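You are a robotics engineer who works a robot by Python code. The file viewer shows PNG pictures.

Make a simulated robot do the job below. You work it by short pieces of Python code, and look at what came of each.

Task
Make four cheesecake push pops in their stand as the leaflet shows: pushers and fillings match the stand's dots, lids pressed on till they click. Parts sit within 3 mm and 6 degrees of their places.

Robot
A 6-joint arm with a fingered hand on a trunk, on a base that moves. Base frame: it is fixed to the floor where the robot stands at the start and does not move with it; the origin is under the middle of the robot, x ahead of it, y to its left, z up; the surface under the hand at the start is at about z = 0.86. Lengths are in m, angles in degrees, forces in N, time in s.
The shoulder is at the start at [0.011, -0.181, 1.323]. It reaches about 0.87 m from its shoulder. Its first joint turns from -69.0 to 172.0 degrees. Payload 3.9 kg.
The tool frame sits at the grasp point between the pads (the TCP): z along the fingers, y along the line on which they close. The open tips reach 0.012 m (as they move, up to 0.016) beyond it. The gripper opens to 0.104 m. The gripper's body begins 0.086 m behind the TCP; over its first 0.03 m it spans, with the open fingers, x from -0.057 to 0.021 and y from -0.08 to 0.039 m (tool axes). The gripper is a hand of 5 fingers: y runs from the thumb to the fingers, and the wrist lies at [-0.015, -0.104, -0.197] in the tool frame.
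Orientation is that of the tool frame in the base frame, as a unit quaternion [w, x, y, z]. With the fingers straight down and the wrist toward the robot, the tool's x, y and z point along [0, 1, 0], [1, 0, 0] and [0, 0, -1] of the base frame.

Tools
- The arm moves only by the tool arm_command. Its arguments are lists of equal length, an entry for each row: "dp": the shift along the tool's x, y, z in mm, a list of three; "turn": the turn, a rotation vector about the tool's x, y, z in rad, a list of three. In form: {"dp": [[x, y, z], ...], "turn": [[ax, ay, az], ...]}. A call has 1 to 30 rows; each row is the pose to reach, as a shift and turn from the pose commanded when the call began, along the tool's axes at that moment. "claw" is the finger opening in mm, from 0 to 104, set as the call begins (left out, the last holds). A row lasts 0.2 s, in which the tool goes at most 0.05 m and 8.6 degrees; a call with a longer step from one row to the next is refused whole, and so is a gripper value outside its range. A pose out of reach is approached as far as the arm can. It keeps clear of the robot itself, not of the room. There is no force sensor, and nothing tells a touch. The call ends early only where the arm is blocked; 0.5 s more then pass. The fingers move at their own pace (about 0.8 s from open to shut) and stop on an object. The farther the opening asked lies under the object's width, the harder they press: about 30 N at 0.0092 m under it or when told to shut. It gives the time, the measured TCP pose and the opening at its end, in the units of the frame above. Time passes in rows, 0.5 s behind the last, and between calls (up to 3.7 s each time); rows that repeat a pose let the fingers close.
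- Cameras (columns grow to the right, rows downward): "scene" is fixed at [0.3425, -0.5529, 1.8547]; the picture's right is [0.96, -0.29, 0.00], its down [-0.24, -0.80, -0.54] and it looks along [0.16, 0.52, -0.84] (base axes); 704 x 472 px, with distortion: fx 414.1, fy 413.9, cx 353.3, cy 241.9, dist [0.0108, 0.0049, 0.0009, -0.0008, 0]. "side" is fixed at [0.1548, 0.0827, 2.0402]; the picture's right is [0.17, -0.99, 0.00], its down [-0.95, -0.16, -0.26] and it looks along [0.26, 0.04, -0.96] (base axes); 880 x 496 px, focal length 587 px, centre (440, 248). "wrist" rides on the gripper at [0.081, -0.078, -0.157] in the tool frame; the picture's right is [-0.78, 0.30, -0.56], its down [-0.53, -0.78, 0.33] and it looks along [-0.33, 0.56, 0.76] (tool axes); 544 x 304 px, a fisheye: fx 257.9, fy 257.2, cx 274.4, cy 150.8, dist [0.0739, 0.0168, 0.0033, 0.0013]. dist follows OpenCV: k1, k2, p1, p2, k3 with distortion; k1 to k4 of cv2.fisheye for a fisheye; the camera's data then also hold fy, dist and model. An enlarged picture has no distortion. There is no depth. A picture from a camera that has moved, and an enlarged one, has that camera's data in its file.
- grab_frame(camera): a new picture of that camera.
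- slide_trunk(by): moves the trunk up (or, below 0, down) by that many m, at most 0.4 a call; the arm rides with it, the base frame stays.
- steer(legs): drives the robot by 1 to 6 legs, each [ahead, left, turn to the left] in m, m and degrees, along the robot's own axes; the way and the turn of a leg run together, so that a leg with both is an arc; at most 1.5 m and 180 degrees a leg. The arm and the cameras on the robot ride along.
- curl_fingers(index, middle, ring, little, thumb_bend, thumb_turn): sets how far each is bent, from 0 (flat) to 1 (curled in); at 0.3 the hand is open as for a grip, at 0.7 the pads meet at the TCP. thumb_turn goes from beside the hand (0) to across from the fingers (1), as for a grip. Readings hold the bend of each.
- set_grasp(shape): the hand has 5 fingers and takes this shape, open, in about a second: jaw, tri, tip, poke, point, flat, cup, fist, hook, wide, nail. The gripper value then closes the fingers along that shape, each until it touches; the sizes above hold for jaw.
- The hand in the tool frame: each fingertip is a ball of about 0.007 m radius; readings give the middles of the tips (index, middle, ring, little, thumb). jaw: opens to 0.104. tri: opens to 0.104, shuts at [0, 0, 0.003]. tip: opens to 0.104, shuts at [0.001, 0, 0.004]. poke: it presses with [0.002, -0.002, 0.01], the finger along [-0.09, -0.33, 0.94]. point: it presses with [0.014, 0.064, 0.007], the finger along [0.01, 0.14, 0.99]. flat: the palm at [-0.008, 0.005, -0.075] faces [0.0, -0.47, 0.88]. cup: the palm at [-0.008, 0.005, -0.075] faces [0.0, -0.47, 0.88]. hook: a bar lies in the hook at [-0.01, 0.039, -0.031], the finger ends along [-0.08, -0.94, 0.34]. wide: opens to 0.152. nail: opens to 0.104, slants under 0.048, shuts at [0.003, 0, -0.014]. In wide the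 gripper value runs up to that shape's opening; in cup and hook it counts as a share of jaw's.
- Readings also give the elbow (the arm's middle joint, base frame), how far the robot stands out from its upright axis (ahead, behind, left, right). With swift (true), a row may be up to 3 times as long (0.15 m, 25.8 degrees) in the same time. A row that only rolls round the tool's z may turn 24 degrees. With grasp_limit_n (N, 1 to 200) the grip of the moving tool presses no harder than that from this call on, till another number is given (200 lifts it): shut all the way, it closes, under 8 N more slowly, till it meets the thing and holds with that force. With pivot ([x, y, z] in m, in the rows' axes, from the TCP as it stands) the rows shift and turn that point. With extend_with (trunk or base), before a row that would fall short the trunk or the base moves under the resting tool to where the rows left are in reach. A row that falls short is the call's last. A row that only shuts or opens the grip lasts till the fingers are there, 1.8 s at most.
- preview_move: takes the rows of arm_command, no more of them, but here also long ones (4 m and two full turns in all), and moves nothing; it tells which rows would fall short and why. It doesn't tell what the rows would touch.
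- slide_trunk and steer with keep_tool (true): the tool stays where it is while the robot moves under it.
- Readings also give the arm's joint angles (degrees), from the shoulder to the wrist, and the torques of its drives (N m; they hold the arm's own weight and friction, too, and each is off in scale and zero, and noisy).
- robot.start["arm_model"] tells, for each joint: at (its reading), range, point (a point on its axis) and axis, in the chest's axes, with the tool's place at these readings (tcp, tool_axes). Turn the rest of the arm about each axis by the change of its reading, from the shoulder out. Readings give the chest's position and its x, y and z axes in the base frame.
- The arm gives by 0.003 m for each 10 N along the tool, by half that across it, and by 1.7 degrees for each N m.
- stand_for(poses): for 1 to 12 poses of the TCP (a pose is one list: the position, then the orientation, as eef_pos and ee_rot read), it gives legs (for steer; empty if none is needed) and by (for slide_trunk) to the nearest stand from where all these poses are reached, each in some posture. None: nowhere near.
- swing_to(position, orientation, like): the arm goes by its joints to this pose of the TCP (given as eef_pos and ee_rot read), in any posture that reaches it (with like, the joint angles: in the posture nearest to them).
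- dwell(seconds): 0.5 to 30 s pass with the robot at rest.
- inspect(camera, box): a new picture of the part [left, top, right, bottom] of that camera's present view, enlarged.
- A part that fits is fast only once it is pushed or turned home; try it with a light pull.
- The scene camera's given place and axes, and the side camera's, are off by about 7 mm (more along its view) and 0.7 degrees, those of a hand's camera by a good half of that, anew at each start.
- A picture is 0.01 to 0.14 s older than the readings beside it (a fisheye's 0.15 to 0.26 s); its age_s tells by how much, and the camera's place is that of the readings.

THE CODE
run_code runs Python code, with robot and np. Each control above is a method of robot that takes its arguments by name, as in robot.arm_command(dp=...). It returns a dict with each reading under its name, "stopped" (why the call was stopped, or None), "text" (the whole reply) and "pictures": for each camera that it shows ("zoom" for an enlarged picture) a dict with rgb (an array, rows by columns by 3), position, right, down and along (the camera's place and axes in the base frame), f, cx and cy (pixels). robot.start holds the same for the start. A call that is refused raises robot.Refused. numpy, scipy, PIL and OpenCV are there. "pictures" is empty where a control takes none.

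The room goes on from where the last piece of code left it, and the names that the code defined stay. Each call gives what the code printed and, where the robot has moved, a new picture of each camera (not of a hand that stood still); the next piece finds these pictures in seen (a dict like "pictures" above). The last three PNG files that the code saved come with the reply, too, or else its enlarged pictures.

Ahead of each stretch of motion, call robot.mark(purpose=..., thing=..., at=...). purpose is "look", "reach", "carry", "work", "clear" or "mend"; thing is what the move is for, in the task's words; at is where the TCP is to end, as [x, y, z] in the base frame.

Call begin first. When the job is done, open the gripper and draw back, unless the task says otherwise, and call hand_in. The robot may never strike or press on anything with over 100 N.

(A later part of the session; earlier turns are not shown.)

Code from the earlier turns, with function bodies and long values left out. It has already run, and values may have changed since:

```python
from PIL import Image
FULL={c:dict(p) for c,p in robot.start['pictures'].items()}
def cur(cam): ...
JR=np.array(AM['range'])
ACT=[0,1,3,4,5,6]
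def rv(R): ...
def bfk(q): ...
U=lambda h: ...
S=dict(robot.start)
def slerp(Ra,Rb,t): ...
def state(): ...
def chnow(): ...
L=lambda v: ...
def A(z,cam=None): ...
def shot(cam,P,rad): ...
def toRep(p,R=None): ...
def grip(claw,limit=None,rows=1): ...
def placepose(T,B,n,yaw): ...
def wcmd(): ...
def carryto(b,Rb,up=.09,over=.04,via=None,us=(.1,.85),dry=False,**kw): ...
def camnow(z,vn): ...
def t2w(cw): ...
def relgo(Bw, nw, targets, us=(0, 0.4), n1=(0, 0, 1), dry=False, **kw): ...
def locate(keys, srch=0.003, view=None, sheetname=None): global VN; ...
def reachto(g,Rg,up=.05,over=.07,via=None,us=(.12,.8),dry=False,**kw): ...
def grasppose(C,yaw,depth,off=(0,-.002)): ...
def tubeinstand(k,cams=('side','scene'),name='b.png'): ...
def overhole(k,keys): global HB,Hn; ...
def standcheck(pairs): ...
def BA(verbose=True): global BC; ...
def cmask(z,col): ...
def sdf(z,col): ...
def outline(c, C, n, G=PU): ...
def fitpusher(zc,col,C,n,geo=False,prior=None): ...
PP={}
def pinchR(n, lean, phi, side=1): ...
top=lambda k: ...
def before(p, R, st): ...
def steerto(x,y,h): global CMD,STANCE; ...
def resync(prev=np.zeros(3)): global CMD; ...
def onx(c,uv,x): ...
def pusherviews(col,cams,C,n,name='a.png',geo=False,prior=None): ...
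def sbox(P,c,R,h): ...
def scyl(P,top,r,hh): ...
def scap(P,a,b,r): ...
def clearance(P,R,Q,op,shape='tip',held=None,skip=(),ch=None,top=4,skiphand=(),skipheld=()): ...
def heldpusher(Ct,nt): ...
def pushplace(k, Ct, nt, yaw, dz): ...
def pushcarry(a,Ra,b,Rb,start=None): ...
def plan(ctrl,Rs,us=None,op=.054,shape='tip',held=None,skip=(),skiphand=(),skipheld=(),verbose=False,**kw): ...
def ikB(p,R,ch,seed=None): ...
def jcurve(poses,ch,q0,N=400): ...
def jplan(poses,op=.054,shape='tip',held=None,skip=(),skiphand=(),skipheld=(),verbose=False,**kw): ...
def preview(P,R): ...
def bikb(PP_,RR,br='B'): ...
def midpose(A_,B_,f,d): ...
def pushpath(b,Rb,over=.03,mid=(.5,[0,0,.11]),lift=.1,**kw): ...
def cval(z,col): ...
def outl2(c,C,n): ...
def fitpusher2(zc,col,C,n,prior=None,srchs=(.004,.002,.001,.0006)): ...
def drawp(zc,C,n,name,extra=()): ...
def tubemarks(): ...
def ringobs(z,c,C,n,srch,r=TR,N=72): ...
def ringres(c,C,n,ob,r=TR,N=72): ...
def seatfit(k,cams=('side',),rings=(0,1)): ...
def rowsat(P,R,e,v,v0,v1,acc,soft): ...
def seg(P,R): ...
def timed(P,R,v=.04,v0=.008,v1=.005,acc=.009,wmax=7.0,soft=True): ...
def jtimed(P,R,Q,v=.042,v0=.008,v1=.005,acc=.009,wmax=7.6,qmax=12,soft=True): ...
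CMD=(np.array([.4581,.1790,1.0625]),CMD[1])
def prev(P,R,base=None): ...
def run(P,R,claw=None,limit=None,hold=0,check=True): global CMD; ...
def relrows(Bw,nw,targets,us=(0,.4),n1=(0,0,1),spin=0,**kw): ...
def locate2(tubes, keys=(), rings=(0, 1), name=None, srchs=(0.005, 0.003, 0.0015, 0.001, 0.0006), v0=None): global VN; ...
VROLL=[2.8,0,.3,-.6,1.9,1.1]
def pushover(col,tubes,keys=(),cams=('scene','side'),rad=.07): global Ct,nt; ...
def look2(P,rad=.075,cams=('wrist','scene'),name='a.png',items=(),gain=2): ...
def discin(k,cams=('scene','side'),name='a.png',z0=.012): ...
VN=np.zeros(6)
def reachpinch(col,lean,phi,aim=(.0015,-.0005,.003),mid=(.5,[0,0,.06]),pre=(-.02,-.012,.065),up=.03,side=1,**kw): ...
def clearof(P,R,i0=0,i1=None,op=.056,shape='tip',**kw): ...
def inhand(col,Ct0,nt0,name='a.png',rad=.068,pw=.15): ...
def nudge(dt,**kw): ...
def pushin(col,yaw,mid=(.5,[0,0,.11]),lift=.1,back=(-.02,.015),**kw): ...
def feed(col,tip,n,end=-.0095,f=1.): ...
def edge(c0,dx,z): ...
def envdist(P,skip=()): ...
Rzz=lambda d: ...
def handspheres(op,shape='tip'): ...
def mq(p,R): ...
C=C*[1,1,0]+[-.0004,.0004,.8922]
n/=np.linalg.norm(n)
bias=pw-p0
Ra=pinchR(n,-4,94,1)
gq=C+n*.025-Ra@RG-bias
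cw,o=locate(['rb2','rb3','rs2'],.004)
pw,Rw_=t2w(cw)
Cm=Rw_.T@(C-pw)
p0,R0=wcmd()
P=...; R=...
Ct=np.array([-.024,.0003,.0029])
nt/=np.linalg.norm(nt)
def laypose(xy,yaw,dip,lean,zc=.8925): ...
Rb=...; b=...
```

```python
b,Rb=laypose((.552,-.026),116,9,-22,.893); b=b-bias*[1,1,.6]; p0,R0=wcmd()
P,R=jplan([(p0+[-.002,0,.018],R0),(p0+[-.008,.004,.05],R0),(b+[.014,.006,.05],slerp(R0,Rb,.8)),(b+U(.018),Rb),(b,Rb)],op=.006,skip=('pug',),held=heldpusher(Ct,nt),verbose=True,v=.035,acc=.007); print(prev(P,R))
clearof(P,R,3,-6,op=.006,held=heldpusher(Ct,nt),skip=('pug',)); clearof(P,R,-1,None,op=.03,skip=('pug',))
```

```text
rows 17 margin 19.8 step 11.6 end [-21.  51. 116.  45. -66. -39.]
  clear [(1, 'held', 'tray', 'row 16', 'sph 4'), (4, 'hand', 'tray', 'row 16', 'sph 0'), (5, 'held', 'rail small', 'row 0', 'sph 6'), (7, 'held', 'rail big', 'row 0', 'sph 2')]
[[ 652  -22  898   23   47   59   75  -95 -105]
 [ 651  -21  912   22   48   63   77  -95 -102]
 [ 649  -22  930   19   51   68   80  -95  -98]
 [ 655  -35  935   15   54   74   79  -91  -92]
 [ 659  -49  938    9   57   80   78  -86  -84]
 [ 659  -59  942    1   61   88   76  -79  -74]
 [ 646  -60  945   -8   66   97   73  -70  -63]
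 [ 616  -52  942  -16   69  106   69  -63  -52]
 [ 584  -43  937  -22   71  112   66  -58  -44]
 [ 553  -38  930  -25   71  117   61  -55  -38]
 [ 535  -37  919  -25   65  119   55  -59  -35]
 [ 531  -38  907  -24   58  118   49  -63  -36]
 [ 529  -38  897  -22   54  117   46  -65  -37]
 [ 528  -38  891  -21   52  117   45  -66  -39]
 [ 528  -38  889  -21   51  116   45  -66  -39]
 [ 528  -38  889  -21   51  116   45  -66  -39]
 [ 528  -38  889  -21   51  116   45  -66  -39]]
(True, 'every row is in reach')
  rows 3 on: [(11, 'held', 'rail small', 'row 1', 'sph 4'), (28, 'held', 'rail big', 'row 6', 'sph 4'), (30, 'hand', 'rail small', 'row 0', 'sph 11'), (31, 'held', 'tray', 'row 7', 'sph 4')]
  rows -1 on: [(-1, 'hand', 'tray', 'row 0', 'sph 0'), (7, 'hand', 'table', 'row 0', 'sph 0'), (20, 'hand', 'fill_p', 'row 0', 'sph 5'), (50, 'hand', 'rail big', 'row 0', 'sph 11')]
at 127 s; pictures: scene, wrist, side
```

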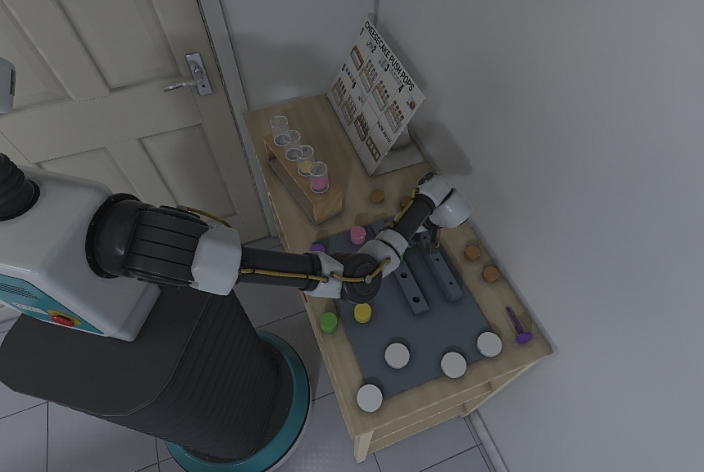

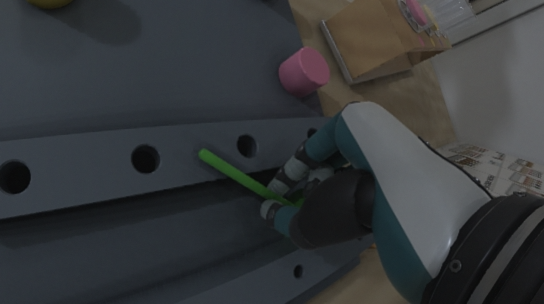

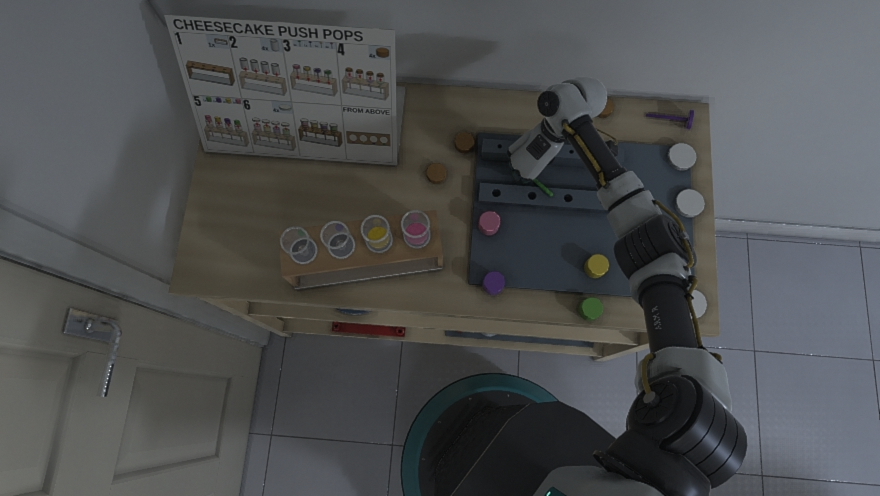

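```python
b,Rb=laypose((.552,-.026),116,8,-20,.8935); b=b-bias*[1,1,.6]
P,R=plan([p0+[-.002,0,.025],p0+[-.01,.002,.05],b+[.02,.006,.045],b+U(.02),b],[Rb],us=(.12,.78),op=.006,skip=('pug',),held=heldpusher(Ct,nt),verbose=True,v=.03,acc=.007)
clearof(P,R,2,-6,op=.006,held=heldpusher(Ct,nt),skip=('pug',))
robot.mark(purpose='mend',thing='green pusher, to the open mat',at=L(b))
run(P,R); print(S['fingertips'])
cw,o=locate(['fill_y','fill_g','rb4','rb3','fill_v'],.005); pw,Rw_=t2w(cw); C=pw+Rw_@Ct; n=Rw_@nt
zc=[(q,A(q)) for q in (shot(c,C+n*.035,.068) for c in ('wrist','scene','side'))]
C,n,inl=fitpusher2(zc,'g',C,n); print(C,n,inl); drawp(zc,C,n,'a.png')
```

```text
rows 14 margin 19.8 step 15.4 end [-23.  54. 116.  49. -63. -39.]
  clear [(1, 'held', 'tray', 'row 13', 'sph 4'), (5, 'hand', 'tray', 'row 13', 'sph 0'), (5, 'held', 'rail small', 'row 0', 'sph 6'), (7, 'held', 'rail big', 'row 0', 'sph 2')]
[[ 652  -22  898   23   47   59   75  -95 -105]
 [ 650  -22  911   22   48   63   77  -95 -102]
 [ 646  -21  930   17   52   72   81  -92  -95]
 [ 626  -22  938    5   58   86   84  -82  -82]
 [ 605  -25  938   -5   63   97   83  -71  -70]
 [ 585  -27  937  -14   68  106   77  -62  -57]
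 [ 562  -30  934  -22   70  114   66  -56  -41]
 [ 540  -34  925  -25   66  119   55  -58  -32]
 [ 531  -37  910  -25   61  118   52  -60  -34]
 [ 528  -38  898  -23   57  117   50  -62  -37]
 [ 528  -38  892  -23   55  116   49  -63  -38]
 [ 528  -38  890  -23   55  116   49  -63  -39]
 [ 528  -38  890  -23   54  116   49  -63  -39]
 [ 528  -38  890  -23   54  116   49  -63  -39]]
  rows 2 on: [(15, 'held', 'rail small', 'row 0', 'sph 5'), (29, 'held', 'rail big', 'row 4', 'sph 4'), (32, 'hand', 'rail big', 'row 0', 'sph 0'), (33, 'hand', 'rail small', 'row 0', 'sph 11')]
rows 14 margin 19.8 step 15.4 every row is in reach
off mm [-0.3083 -0.7009  1.1959] deg [-0.0261  0.1105  0.0376]
t 131.1 pos [ 0.5272 -0.0387  0.8911] z [ 0.3443 -0.2112 -0.9148] yaw 113.0 open 0.0028 q [-22.5, 54.1, 0.0, 116.8, 48.6, -63.4, -38.2] base [0.0058, -0.1059, 59.7]
[[0.0017, 0.0054, 0.0036], [-0.0079, -0.0035, -0.0581], [-0.0243, -0.0041, -0.0652], [-0.0368, -0.0056, -0.0699], [0.0005, -0.0102, 0.0026]]
located by [('fill_y', 0.72), ('fill_v', 0.73)] shift [ 0.3 -0.4 -1.7 -0.   0.   0.4] res 0.6
[ 0.5526 -0.0266  0.8951] [-0.8914 -0.4439 -0.0916] [(62, 0.87), (67, 0.94), (40, 0.78)]
at 131 s; pictures: scene, wrist, side, a.png
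```

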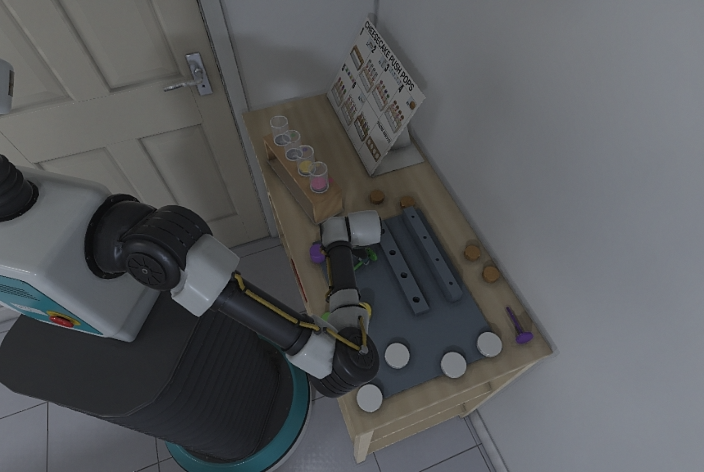

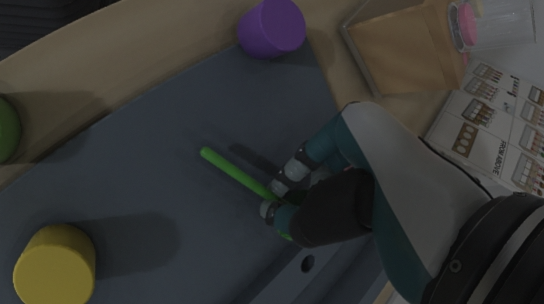

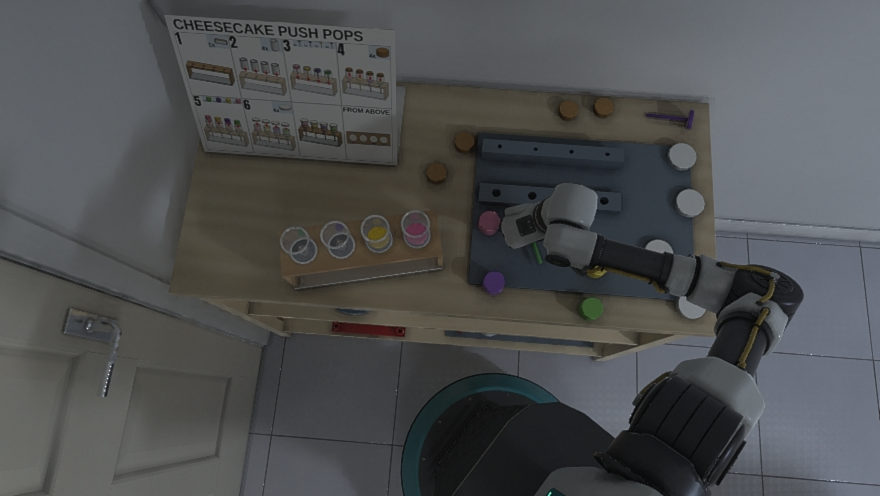

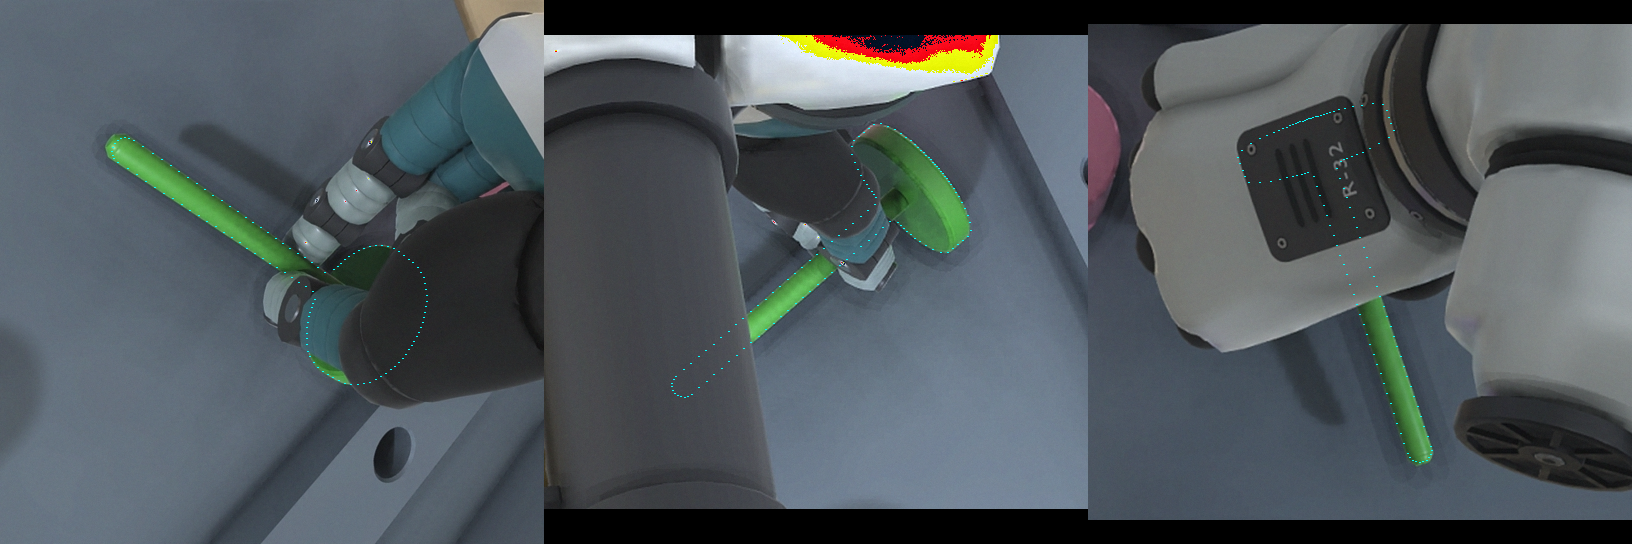

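```python
import inspect as _insp
names=['upd','state','pose','rest','wcmd','toRep','drift','ori','pinchR','grasppose','placepose','run','go','plan','jplan','midpose','prev','clearof','reachto','carryto','relgo','relrows','nudge','grip','steerto','before','leg','reachpinch','pushplace','pushin','feed','bikb','ikB','mq','scan2','track','cur','shot','A','toolcam','t2w','proj','ray','tri','onz','fitcirc','thumb','sheet','overlay','look2','addview','BA','locate','locate2','seatfit','tubeinstand','fitpusher2','drawp','inhand','pushover','discin','standcheck','timed','jtimed','resync','chnow','chest','align']
state(); print(S['fingertips'],S['bend'])
for c in ('scene','side','wrist'):
    F=cur(c); Image.fromarray(np.clip(F['rgb']*1.5,0,255).astype(np.uint8)).resize((F['rgb'].shape[1]*3//2,F['rgb'].shape[0]*3//2),Image.BICUBIC).save(c+'.png')
print(wcmd(), Ct, nt, PP)
```

```text
t 131.1 pos [ 0.5272 -0.0387  0.8911] z [ 0.3443 -0.2112 -0.9148] yaw 113.0 open 0.0028 q [-22.5, 54.1, 0.0, 116.8, 48.6, -63.4, -38.2] base [0.0058, -0.1059, 59.7]
[[0.0017, 0.0054, 0.0036], [-0.0079, -0.0035, -0.0581], [-0.0243, -0.0041, -0.0652], [-0.0368, -0.0056, -0.0699], [0.0005, -0.0102, 0.0026]] [0.7, 1.0, 1.0, 1.0, 0.68, 1.0]
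(array([ 0.5292, -0.0375,  0.8899]), array([[-0.8623, -0.3692,  0.3466],
       [-0.4549,  0.8655, -0.21  ],
       [-0.2224, -0.3387, -0.9142]])) [-0.024   0.0003  0.0029] [ 0.9949 -0.045  -0.09  ] {'y': (array([0.819 , 0.083 , 0.8843]), array([ 0.2393,  0.9498, -0.2014])), 'p': (array([ 0.8131, -0.0358,  0.8848]), array([ 0.2035,  0.9553, -0.2145])), 'v': (array([ 0.8436, -0.3496,  0.8848]), array([ 0.0657,  0.9792, -0.1921])), 'g': (array([ 0.6712, -0.0006,  0.8922]), array([-0.605, -0.796, -0.016]))}
at 131 s; pictures: scene.png, side.png, wrist.png
```

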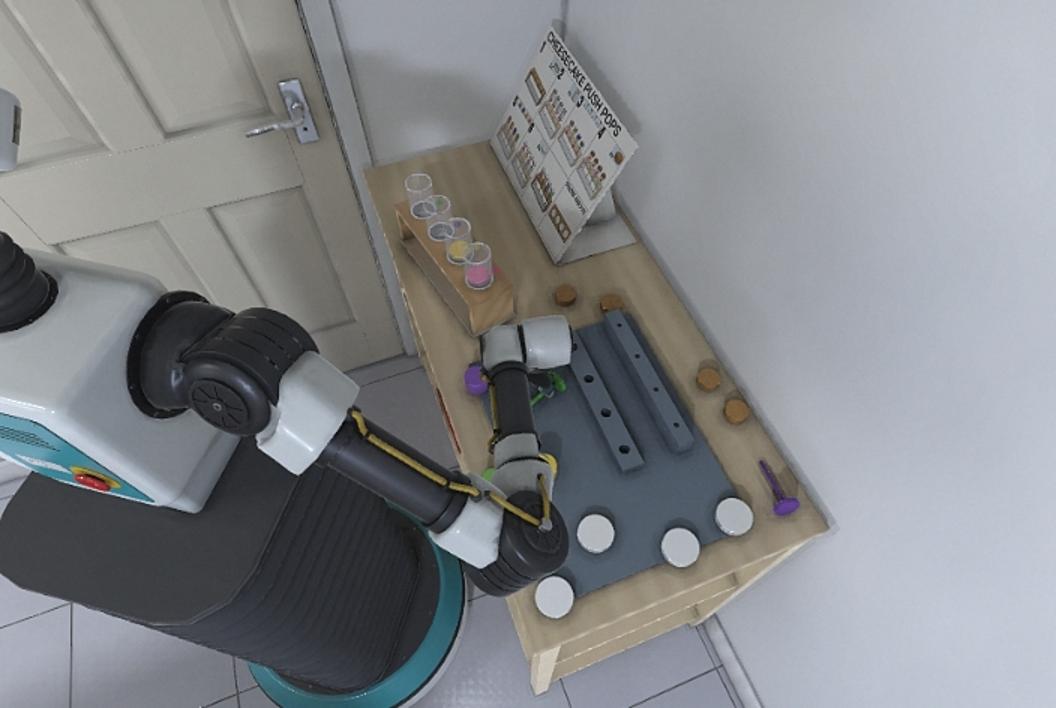

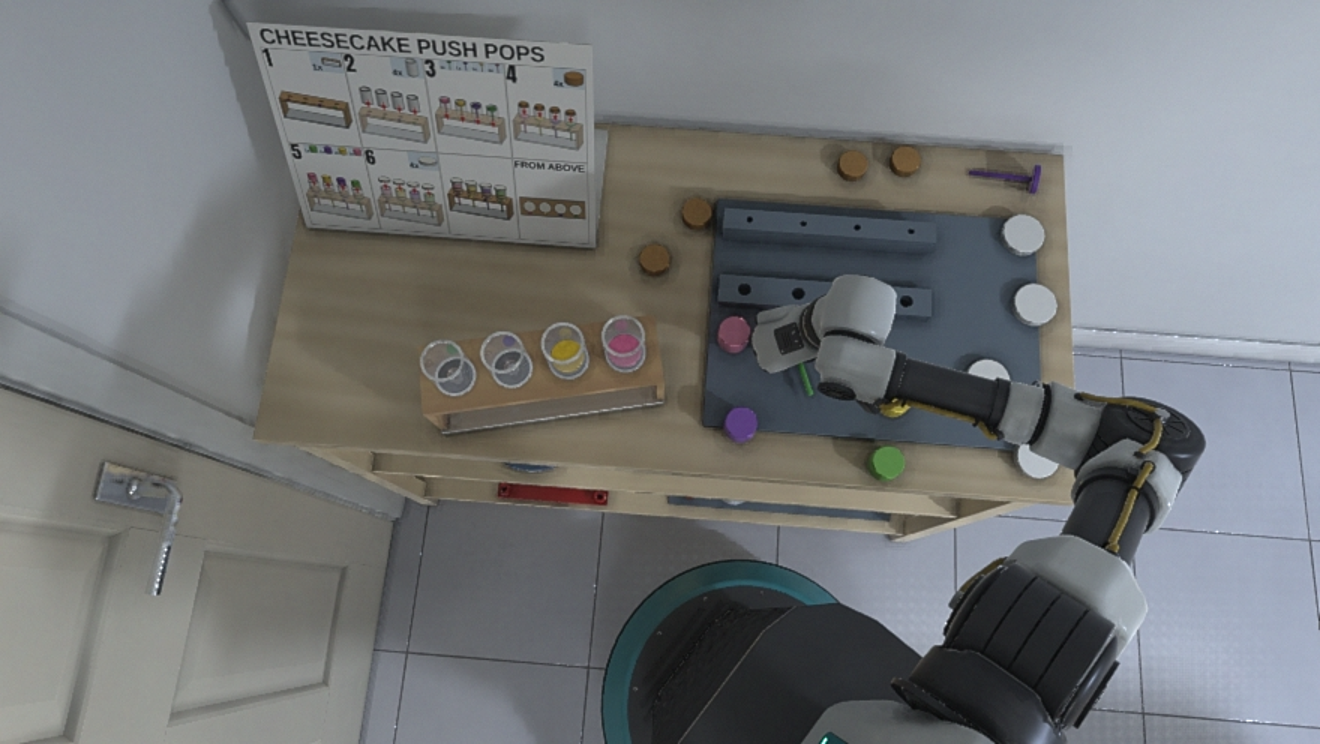

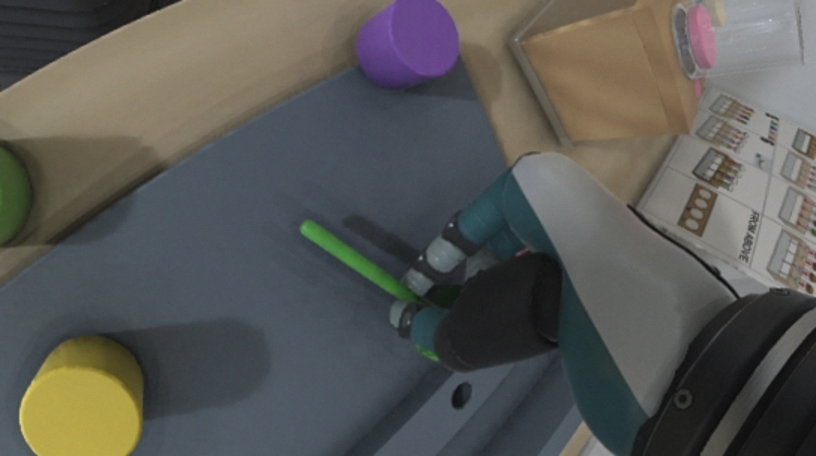

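```python
Cg=np.array([0.5526,-0.0266,0.892]); ng=np.array([-0.876,-0.436,-0.2]); ng/=np.linalg.norm(ng)
PP['g']=(Cg,ng)
ch=chnow()
for lean in (0,-6,-12,6):
  for phi in (50,55,60,65):
    Ra=pinchR(ng,lean,phi,1); g=Cg-Ra@np.array([-.0005,-.0003,.0034])
    try:
        q=ikB(*toRep(g,Ra),ch)
        P_,R_=toRep(g,Ra)
        m=np.minimum(q-JR[:,0],JR[:,1]-q)[ACT].min()
        print(lean,phi,np.round(q),round(m),'yaw',np.round(np.degrees(np.arctan2(Ra[1,1],Ra[0,1]))),'turn',np.round(np.degrees(np.linalg.norm(rv(Ra@wcmd()[1].T)))),clearance(P_[None],R_[None],q[None],.056,skip=('pug',),top=3))
    except Exception as e: print(lean,phi,e)
```

```text
0 50 [  18.   45.    0.   62.   86. -101.  -63.] 14 yaw 116.0 turn 46.0 [(6, 'hand', 'fill_p', 'row 0', 'sph 1'), (14, 'hand', 'tray', 'row 0', 'sph 11'), (20, 'hand', 'rail big', 'row 0', 'sph 9')]
0 55 [ 12.  48.   0.  70.  89. -95. -62.] 20 yaw 116.0 turn 42.0 [(6, 'hand', 'fill_p', 'row 0', 'sph 1'), (14, 'hand', 'tray', 'row 0', 'sph 0'), (20, 'hand', 'rail big', 'row 0', 'sph 11')]
0 60 [  6.  51.   0.  77.  91. -88. -62.] 27 yaw 116.0 turn 37.0 [(7, 'hand', 'fill_p', 'row 0', 'sph 1'), (14, 'hand', 'tray', 'row 0', 'sph 0'), (20, 'hand', 'rail big', 'row 0', 'sph 11')]
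0 65 [  1.  54.   0.  83.  93. -81. -62.] 34 yaw 116.0 turn 33.0 [(8, 'hand', 'fill_p', 'row 0', 'sph 1'), (14, 'hand', 'tray', 'row 0', 'sph 0'), (20, 'hand', 'rail big', 'row 0', 'sph 11')]
-6 50 [  17.   44.    0.   66.   81. -101.  -57.] 14 yaw 115.0 turn 44.0 [(3, 'hand', 'fill_p', 'row 0', 'sph 1'), (11, 'hand', 'tray', 'row 0', 'sph 0'), (18, 'hand', 'rail big', 'row 0', 'sph 9')]
-6 55 [ 12.  47.   0.  74.  83. -95. -56.] 20 yaw 115.0 turn 39.0 [(4, 'hand', 'fill_p', 'row 0', 'sph 1'), (11, 'hand', 'tray', 'row 0', 'sph 0'), (18, 'hand', 'table', 'row 0', 'sph 0')]
-6 60 [  6.  50.   0.  81.  85. -89. -56.] 26 yaw 115.0 turn 35.0 [(5, 'hand', 'fill_p', 'row 0', 'sph 1'), (11, 'hand', 'tray', 'row 0', 'sph 0'), (18, 'hand', 'table', 'row 0', 'sph 0')]
-6 65 [  1.  53.   0.  87.  85. -82. -55.] 33 yaw 115.0 turn 30.0 [(5, 'hand', 'fill_p', 'row 0', 'sph 1'), (10, 'hand', 'tray', 'row 0', 'sph 0'), (18, 'hand', 'table', 'row 0', 'sph 0')]
-12 50 [  17.   43.    0.   70.   75. -102.  -51.] 13 yaw 114.0 turn 42.0 [(2, 'hand', 'fill_p', 'row 0', 'sph 1'), (7, 'hand', 'tray', 'row 0', 'sph 0'), (15, 'hand', 'table', 'row 0', 'sph 0')]
-12 55 [ 12.  45.   0.  77.  77. -97. -51.] 18 yaw 114.0 turn 37.0 [(3, 'hand', 'fill_p', 'row 0', 'sph 1'), (7, 'hand', 'tray', 'row 0', 'sph 0'), (15, 'hand', 'table', 'row 0', 'sph 0')]
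-12 60 [  7.  48.   0.  83.  77. -92. -50.] 23 yaw 114.0 turn 33.0 [(3, 'hand', 'fill_p', 'row 0', 'sph 1'), (7, 'hand', 'tray', 'row 0', 'sph 0'), (15, 'hand', 'table', 'row 0', 'sph 0')]
-12 65 [  2.  50.   0.  89.  77. -86. -50.] 29 yaw 114.0 turn 28.0 [(4, 'hand', 'fill_p', 'row 0', 'sph 1'), (7, 'hand', 'tray', 'row 0', 'sph 0'), (14, 'hand', 'table', 'row 0', 'sph 0')]
6 50 [  20.   45.    0.   56.   89. -103.  -69.] 12 yaw 118.0 turn 49.0 [(9, 'hand', 'fill_p', 'row 0', 'sph 1'), (11, 'hand', 'tray', 'row 0', 'sph 11'), (16, 'hand', 'rail big', 'row 0', 'sph 12')]
6 55 [ 13.  48.   0.  65.  94. -96. -68.] 19 yaw 118.0 turn 45.0 [(10, 'hand', 'fill_p', 'row 0', 'sph 1'), (11, 'hand', 'tray', 'row 0', 'sph 11'), (18, 'hand', 'rail big', 'row 0', 'sph 12')]
6 60 [  7.  51.   0.  72.  97. -89. -68.] 26 yaw 118.0 turn 41.0 [(11, 'hand', 'fill_p', 'row 0', 'sph 1'), (11, 'hand', 'tray', 'row 0', 'sph 11'), (18, 'hand', 'table', 'row 0', 'sph 11')]
6 65 [  1.  55.   0.  79. 100. -81. -69.] 34 yaw 118.0 turn 37.0 [(11, 'hand', 'fill_p', 'row 0', 'sph 1'), (11, 'hand', 'tray', 'row 0', 'sph 11'), (18, 'hand', 'table', 'row 0', 'sph 11')]
at 131 s; pictures: none, as the robot has not moved
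```

```python
a,Ra=wcmd()
robot.mark(purpose='mend',thing='green pusher, set down on the mat for a regrip',at=L(a-U(.0025)))
run(np.array([CMD[0]-U(.0018),CMD[0]-U(.0025)]),np.array([CMD[1]]*2))
robot.mark(purpose='clear',thing='green pusher',at=L(a+U(.03)))
grip(13)
cur('wrist');cur('side');cur('scene')
zc=[(q,A(q)) for q in [shot(c,Cg+ng*.04,.07) for c in ('wrist','scene','side')]]
C,n,inl=fitpusher2(zc,'g',Cg,ng); print(C,n,inl); drawp(zc,C,n,'a.png')
```

```text
rows 2 margin 28.4 step 0.2 every row is in reach
off mm [-0.7083 -0.5009  0.4959] deg [ 0.1003  0.1186 -0.0547]
t 131.9 pos [ 0.5268 -0.0385  0.8879] z [ 0.3438 -0.2097 -0.9153] yaw 112.9 open 0.0028 q [-22.5, 53.8, 0.0, 116.6, 48.4, -63.3, -38.5] base [0.0058, -0.1059, 59.7]
t 133.3 pos [ 0.5269 -0.0383  0.8877] z [ 0.3438 -0.2097 -0.9153] yaw 112.9 open 0.0123 q [-22.4, 53.7, 0.0, 116.5, 48.4, -63.4, -38.5] base [0.0058, -0.1059, 59.7]
[[0.0003, 0.0127, 0.0042], [-0.0079, -0.0039, -0.0487], [-0.0256, -0.0064, -0.0571], [-0.0356, -0.0085, -0.064], [0.0002, -0.0153, 0.0031]] [0.64, 0.94, 0.96, 0.98, 0.65, 1.0]
[ 0.5532 -0.0314  0.8903] [-0.9122 -0.3659 -0.1847] [(68, 0.59), (67, 0.52), (42, 0.71)]
at 133 s; pictures: scene, wrist, side, a.png
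```

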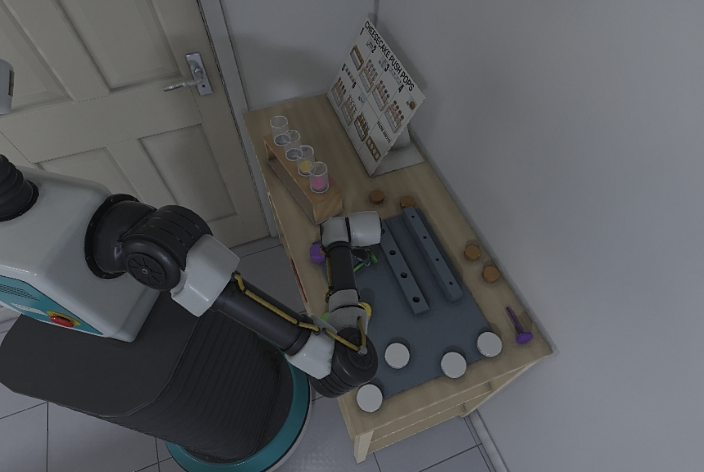

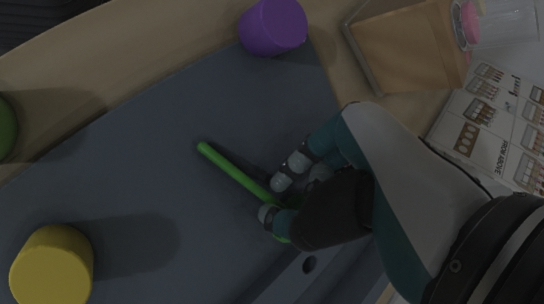

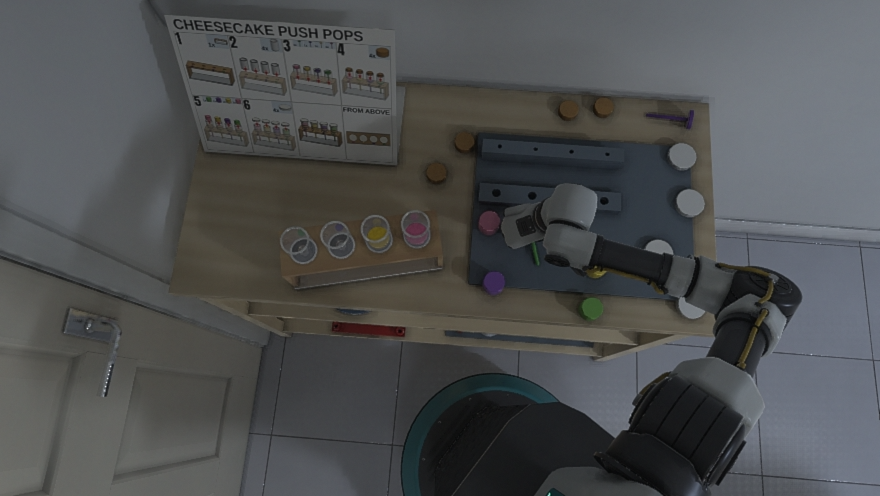

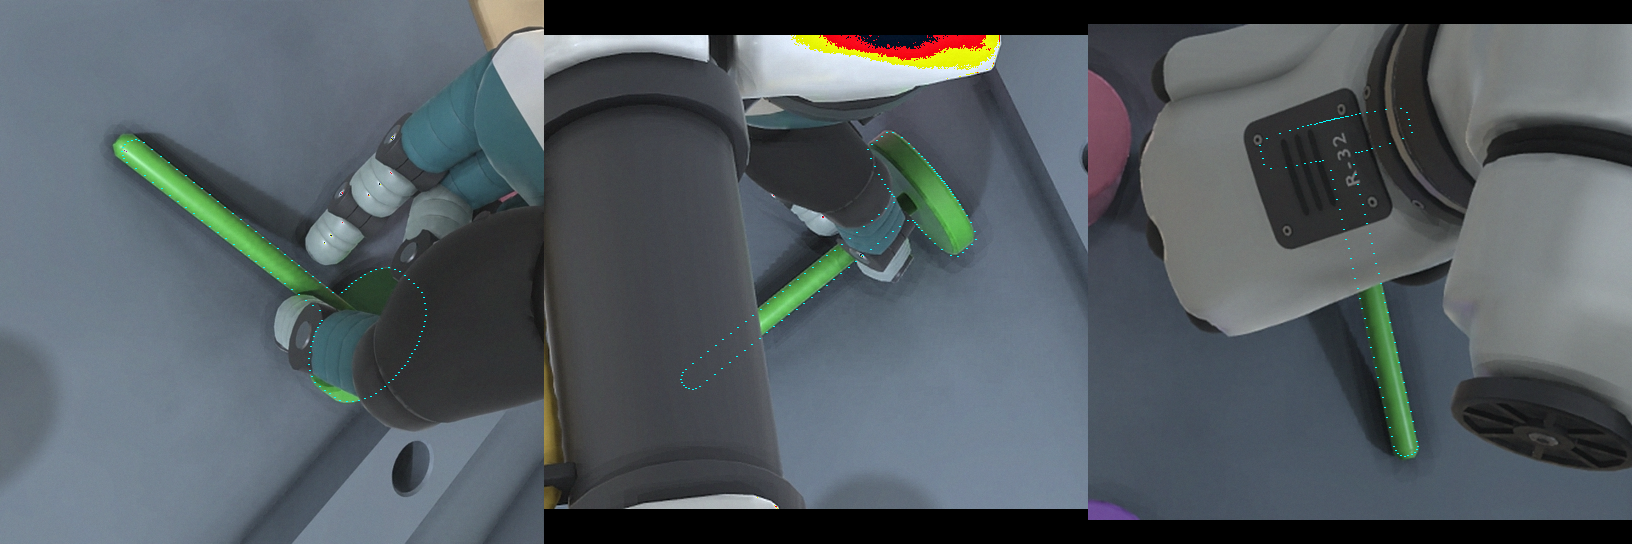

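```python
a,Ra=wcmd()
PP['g']=(C,n)
R1=pinchR(n,0,57,1)
tgt=a+np.array([.008,.002,.04])
P,R=plan([a+U(.012),a+U(.028)+[.002,.0005,0],tgt],[slerp(Ra,R1,.3)],us=(.3,1),op=.013)
run(P,R)
cur('wrist');cur('side');cur('scene')
zc=[(q,A(q)) for q in [shot(c,C+n*.04,.07) for c in ('wrist','scene','side')]]
C,n,inl=fitpusher2(zc,'g',C,n); print(C,n,inl); drawp(zc,C,n,'a.png')
```

```text
rows 9 margin 26.9 step 7.7 end [-22.  71. 112.  77. -56. -39.]
  clear [(-1, 'hand', 'pug', 'row 0', 'sph 11'), (8, 'hand', 'tray', 'row 0', 'sph 0'), (16, 'hand', 'table', 'row 0', 'sph 0'), (24, 'hand', 'fill_p', 'row 0', 'sph 5')]
rows 9 margin 26.9 step 7.7 every row is in reach
off mm [-2.0144  0.7238  0.6959] deg [-0.165   0.22    0.0655]
t 135.4 pos [ 0.5335 -0.0353  0.9281] z [ 0.135  -0.2024 -0.9699] yaw 114.0 open 0.0125 q [-22.2, 71.2, 0.0, 113.4, 76.1, -56.5, -37.4] base [0.0058, -0.1059, 59.7]
[ 0.5518 -0.0325  0.8896] [-0.9145 -0.3613 -0.1821] [(97, 0.84), (38, 0.13), (66, 0.85)]
at 135 s; pictures: scene, wrist, side, a.png
```

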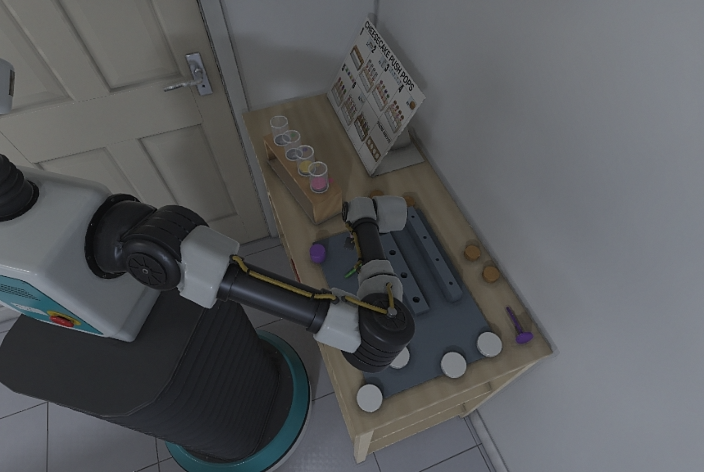

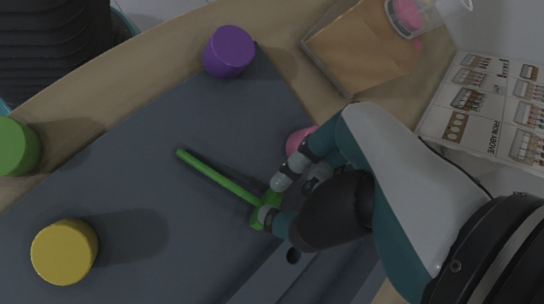

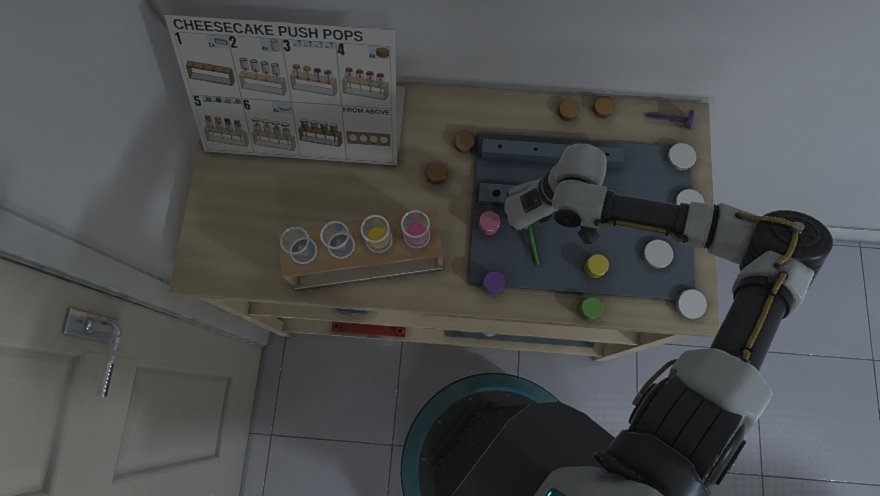

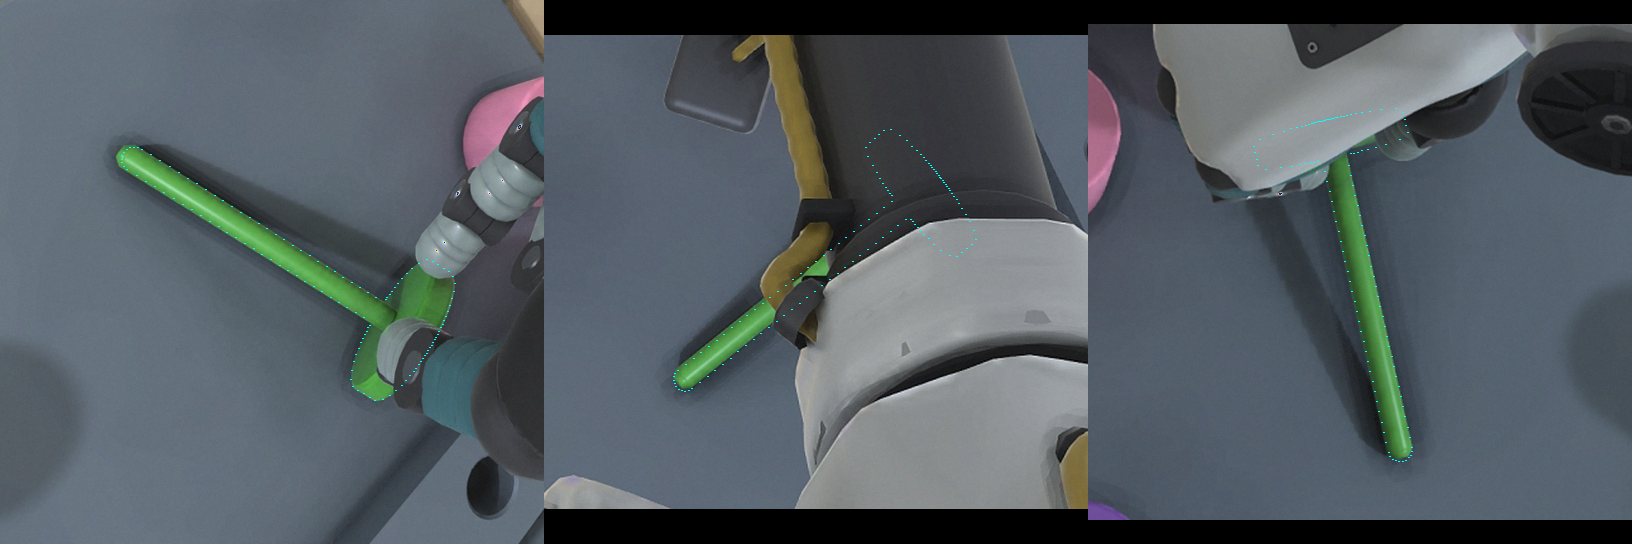

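```python
print(VN*1000, VROLL)
cw,o=locate(['rb1','rb2','rb3','rb4','fill_v','fill_y','fill_g'],srch=.004,sheetname='b.png')
zc=[(q,A(q)) for q in [shot(c,C+n*.04,.07) for c in ('wrist','side')]]
C,n,inl=fitpusher2(zc,'g',C,n,prior=lambda c,m:np.r_[[(c[2]-.8918)*.3]*4]); print(C,n,inl); drawp(zc,C,n,'a.png')
pw,Rw=t2w(cw); print('true-cmd',(pw-wcmd()[0])*1000,np.degrees(rv(Rw@wcmd()[1].T)))
```

```text
[ 0.3391 -0.3749 -1.6792 -0.0249  0.0381  0.3573] [2.8, 0, 0.3, -0.6, 1.9, 1.1]
located by [('rb1', 0.42), ('rb2', 0.68), ('rb3', 0.93), ('fill_v', 0.78), ('fill_y', 0.71)] shift [ 2.3  0.2 -1.2 -0.5  0.   0.1] res 4.9
[ 0.5524 -0.0319  0.8918] [-0.911  -0.3616 -0.1984] [(97, 0.82), (69, 0.97)]
true-cmd [0.8402 0.884  1.8276] [-0.0916  0.0492  0.0392]
at 135 s; pictures: b.png, a.png
```

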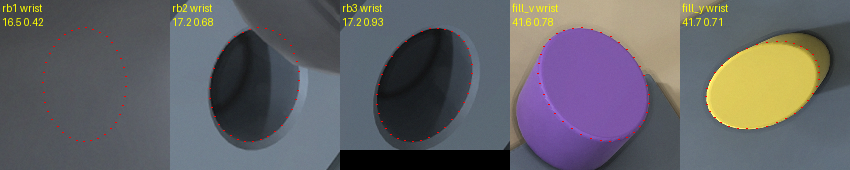

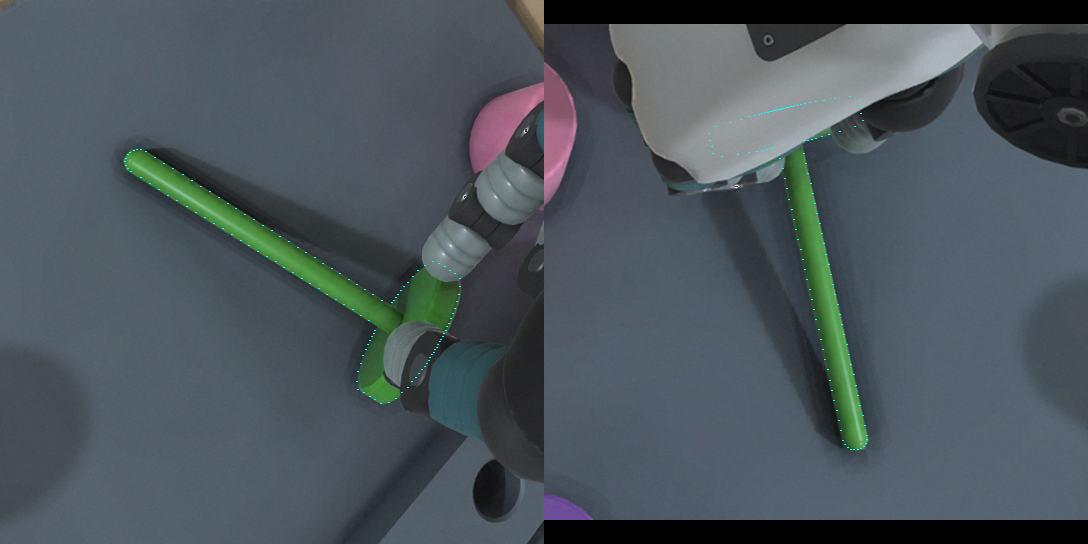

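```python
PP['g']=(C,n); a,Ra=wcmd()
R1=pinchR(n,0,57,1); g=C-R1@np.array([-.0005,-.0003,.0034])-np.array([.0008,.0006,.002])
P,R=plan([a+[.008,.002,.002],g+[.002,.001,.022],g+[.001,0,.008],g],[R1],us=(0,.7),op=.056)
robot.mark(purpose='reach',thing='green pusher',at=L(g))
run(P,R,claw=56)
cur('side');cur('scene');cur('wrist')
cw,o=locate(['rb2','rb3','rb4','fill_v','fill_y','fill_g'],srch=.004,sheetname='b.png')
pw,Rw=t2w(cw); print('true-cmd',(pw-wcmd()[0])*1000,np.degrees(rv(Rw@wcmd()[1].T)))
print('pred in tool',Rw.T@(C-pw)*1000)
Ct,nt=inhand('g',Rw.T@(C-pw),Rw.T@n)
```

```text
rows 12 margin 28.4 step 7.2 end [  5.  52.  76.  94. -87. -58.]
  clear [(-1, 'hand', 'pug', 'row 11', 'sph 4'), (11, 'hand', 'fill_p', 'row 11', 'sph 1'), (12, 'hand', 'tray', 'row 11', 'sph 0'), (20, 'hand', 'table', 'row 11', 'sph 0')]
rows 12 margin 28.4 step 7.2 every row is in reach
off mm [-0.6019  0.6377  0.1448] deg [-0.0874  0.2469 -0.1144]
t 138.5 pos [ 0.55   -0.0318  0.8933] z [-0.3462 -0.1352 -0.9284] yaw 111.4 open 0.0555 q [4.3, 52.3, 0.0, 77.3, 94.3, -85.9, -57.2] base [0.0058, -0.1059, 59.7]
located by [('rb2', 0.53), ('fill_v', 0.77), ('fill_y', 0.77), ('fill_g', 0.46)] shift [ 0.6 -1.9  2.5  0.3 -0.2 -0.5] res 1.0
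true-cmd [-0.2653  1.8407  1.155 ] [-0.0393  0.1937 -0.0222]
pred in tool [-0.6932 -1.8478  2.415 ]
in tool: disc [-2.5064  1.5972  9.5905] axis [ 0.867  -0.0262  0.4976] phi 60.1 [(123, 0.91)] tips along axis [-2.1 -0.1]
at 139 s; pictures: scene, wrist, side, b.png, a.png
```

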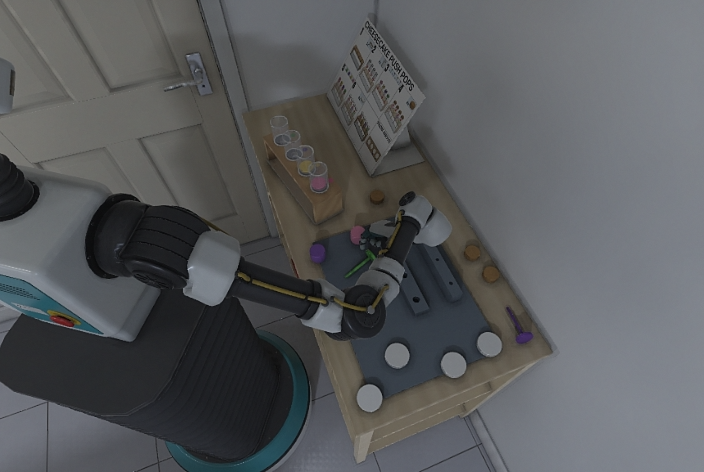

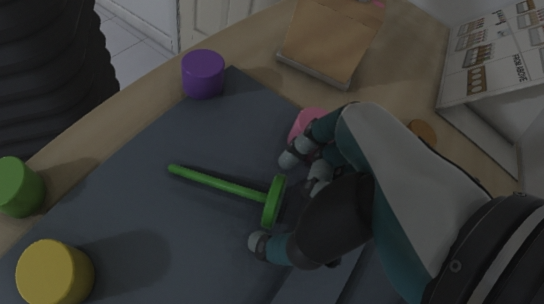

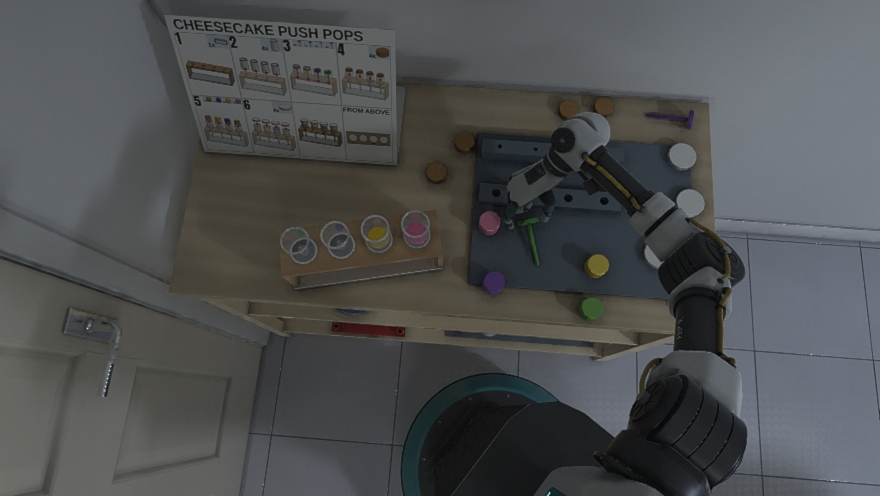

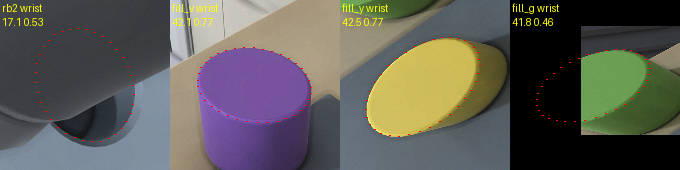

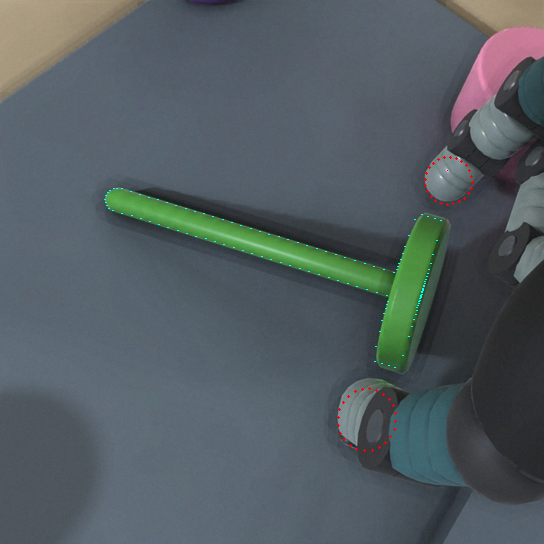

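```python
zc=[(q,A(q)) for q in [shot(c,C+n*.02,.07) for c in ('wrist','scene','side')]]
C2,n2,inl=fitpusher2(zc,'g',C,n); print(C2,n2,inl)
ft=np.array(S['fingertips'])[[0,4]]; ftw=pw+ft@Rw.T
drawp(zc,C2,n2,'a.png',[('ball',t,.007) for t in ftw])
print('in tool',Rw.T@(C2-pw)*1000,Rw.T@n2, ft*1000)
C3,n3,inl=fitpusher2(zc[1:],'g',C,n); print(C3,n3,inl)
C3,n3,inl=fitpusher2(zc[:1],'g',C,n); print(C3,n3,inl)
```

```text
[ 0.5524 -0.0316  0.8921] [-0.9117 -0.3636 -0.1911] [(92, 0.76), (111, 0.94), (111, 0.92)]
in tool [-0.6634 -1.6363  2.1236] [ 0.8409 -0.0021  0.5412] [[ -0.3  35.8   3.4]
 [ -0.1 -36.6   3.1]]
[ 0.5525 -0.0316  0.8918] [-0.9122 -0.3636 -0.1891] [(112, 0.92), (111, 0.95)]
[ 0.5502 -0.0289  0.8846] [-0.9101 -0.3892 -0.1421] [(119, 0.92)]
at 139 s; pictures: a.png
```

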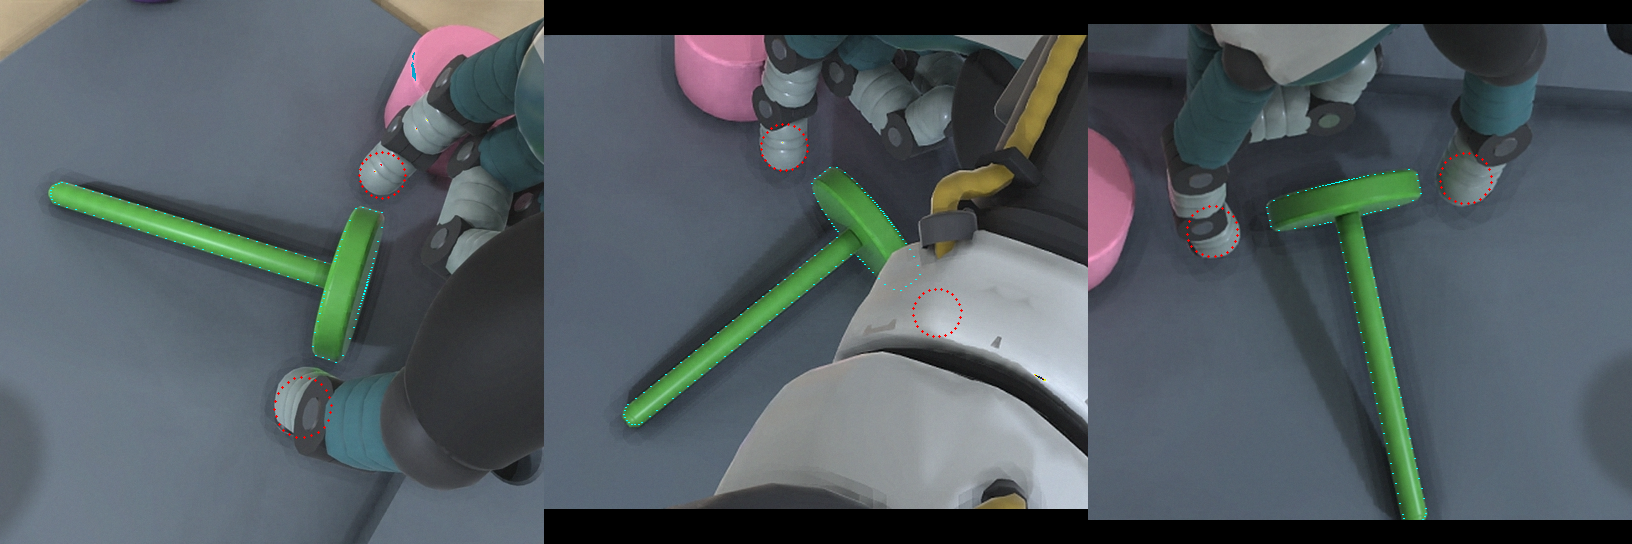

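```python
grip(0,limit=7)
cur('side');cur('scene');cur('wrist')
cw=camnow(FULL['wrist']|{'cam':'wrist'},VN); pw,Rw=t2w(cw)
zc=[(q,A(q)) for q in [shot(c,C+n*.03,.07) for c in ('wrist','scene','side')]]
C2,n2,inl=fitpusher2(zc,'g',C2,n2); print(C2,n2,inl)
ft=np.array(S['fingertips'])[[0,4]]; ftw=pw+ft@Rw.T
drawp(zc,C2,n2,'a.png',[('ball',t,.007) for t in ftw])
Ct,nt=Rw.T@(C2-pw),Rw.T@n2
print('in tool',Ct*1000,nt, ft*1000,(ft-Ct)@nt*1000)
```

```text
t 140.1 pos [ 0.55   -0.0319  0.8932] z [-0.3462 -0.1352 -0.9284] yaw 111.4 open 0.0368 q [4.3, 52.3, 0.0, 77.3, 94.3, -85.9, -57.2] base [0.0058, -0.1059, 59.7]
[[0.0007, 0.0246, 0.0043], [-0.008, -0.0039, -0.0521], [-0.025, -0.007, -0.0606], [-0.036, -0.0072, -0.0672], [0.0005, -0.0266, 0.0029]] [0.56, 0.96, 0.98, 1.0, 0.55, 1.0]
[ 0.5526 -0.0309  0.8933] [-0.9085 -0.3694 -0.1952] [(85, 0.81), (111, 0.39), (114, 0.94)]
in tool [-0.6481 -0.9057  0.7836] [ 0.8386 -0.0085  0.5446] [[  0.7  24.6   4.3]
 [  0.5 -26.6   2.9]] [2.8287 2.3342]
at 140 s; pictures: scene, wrist, side, a.png
```

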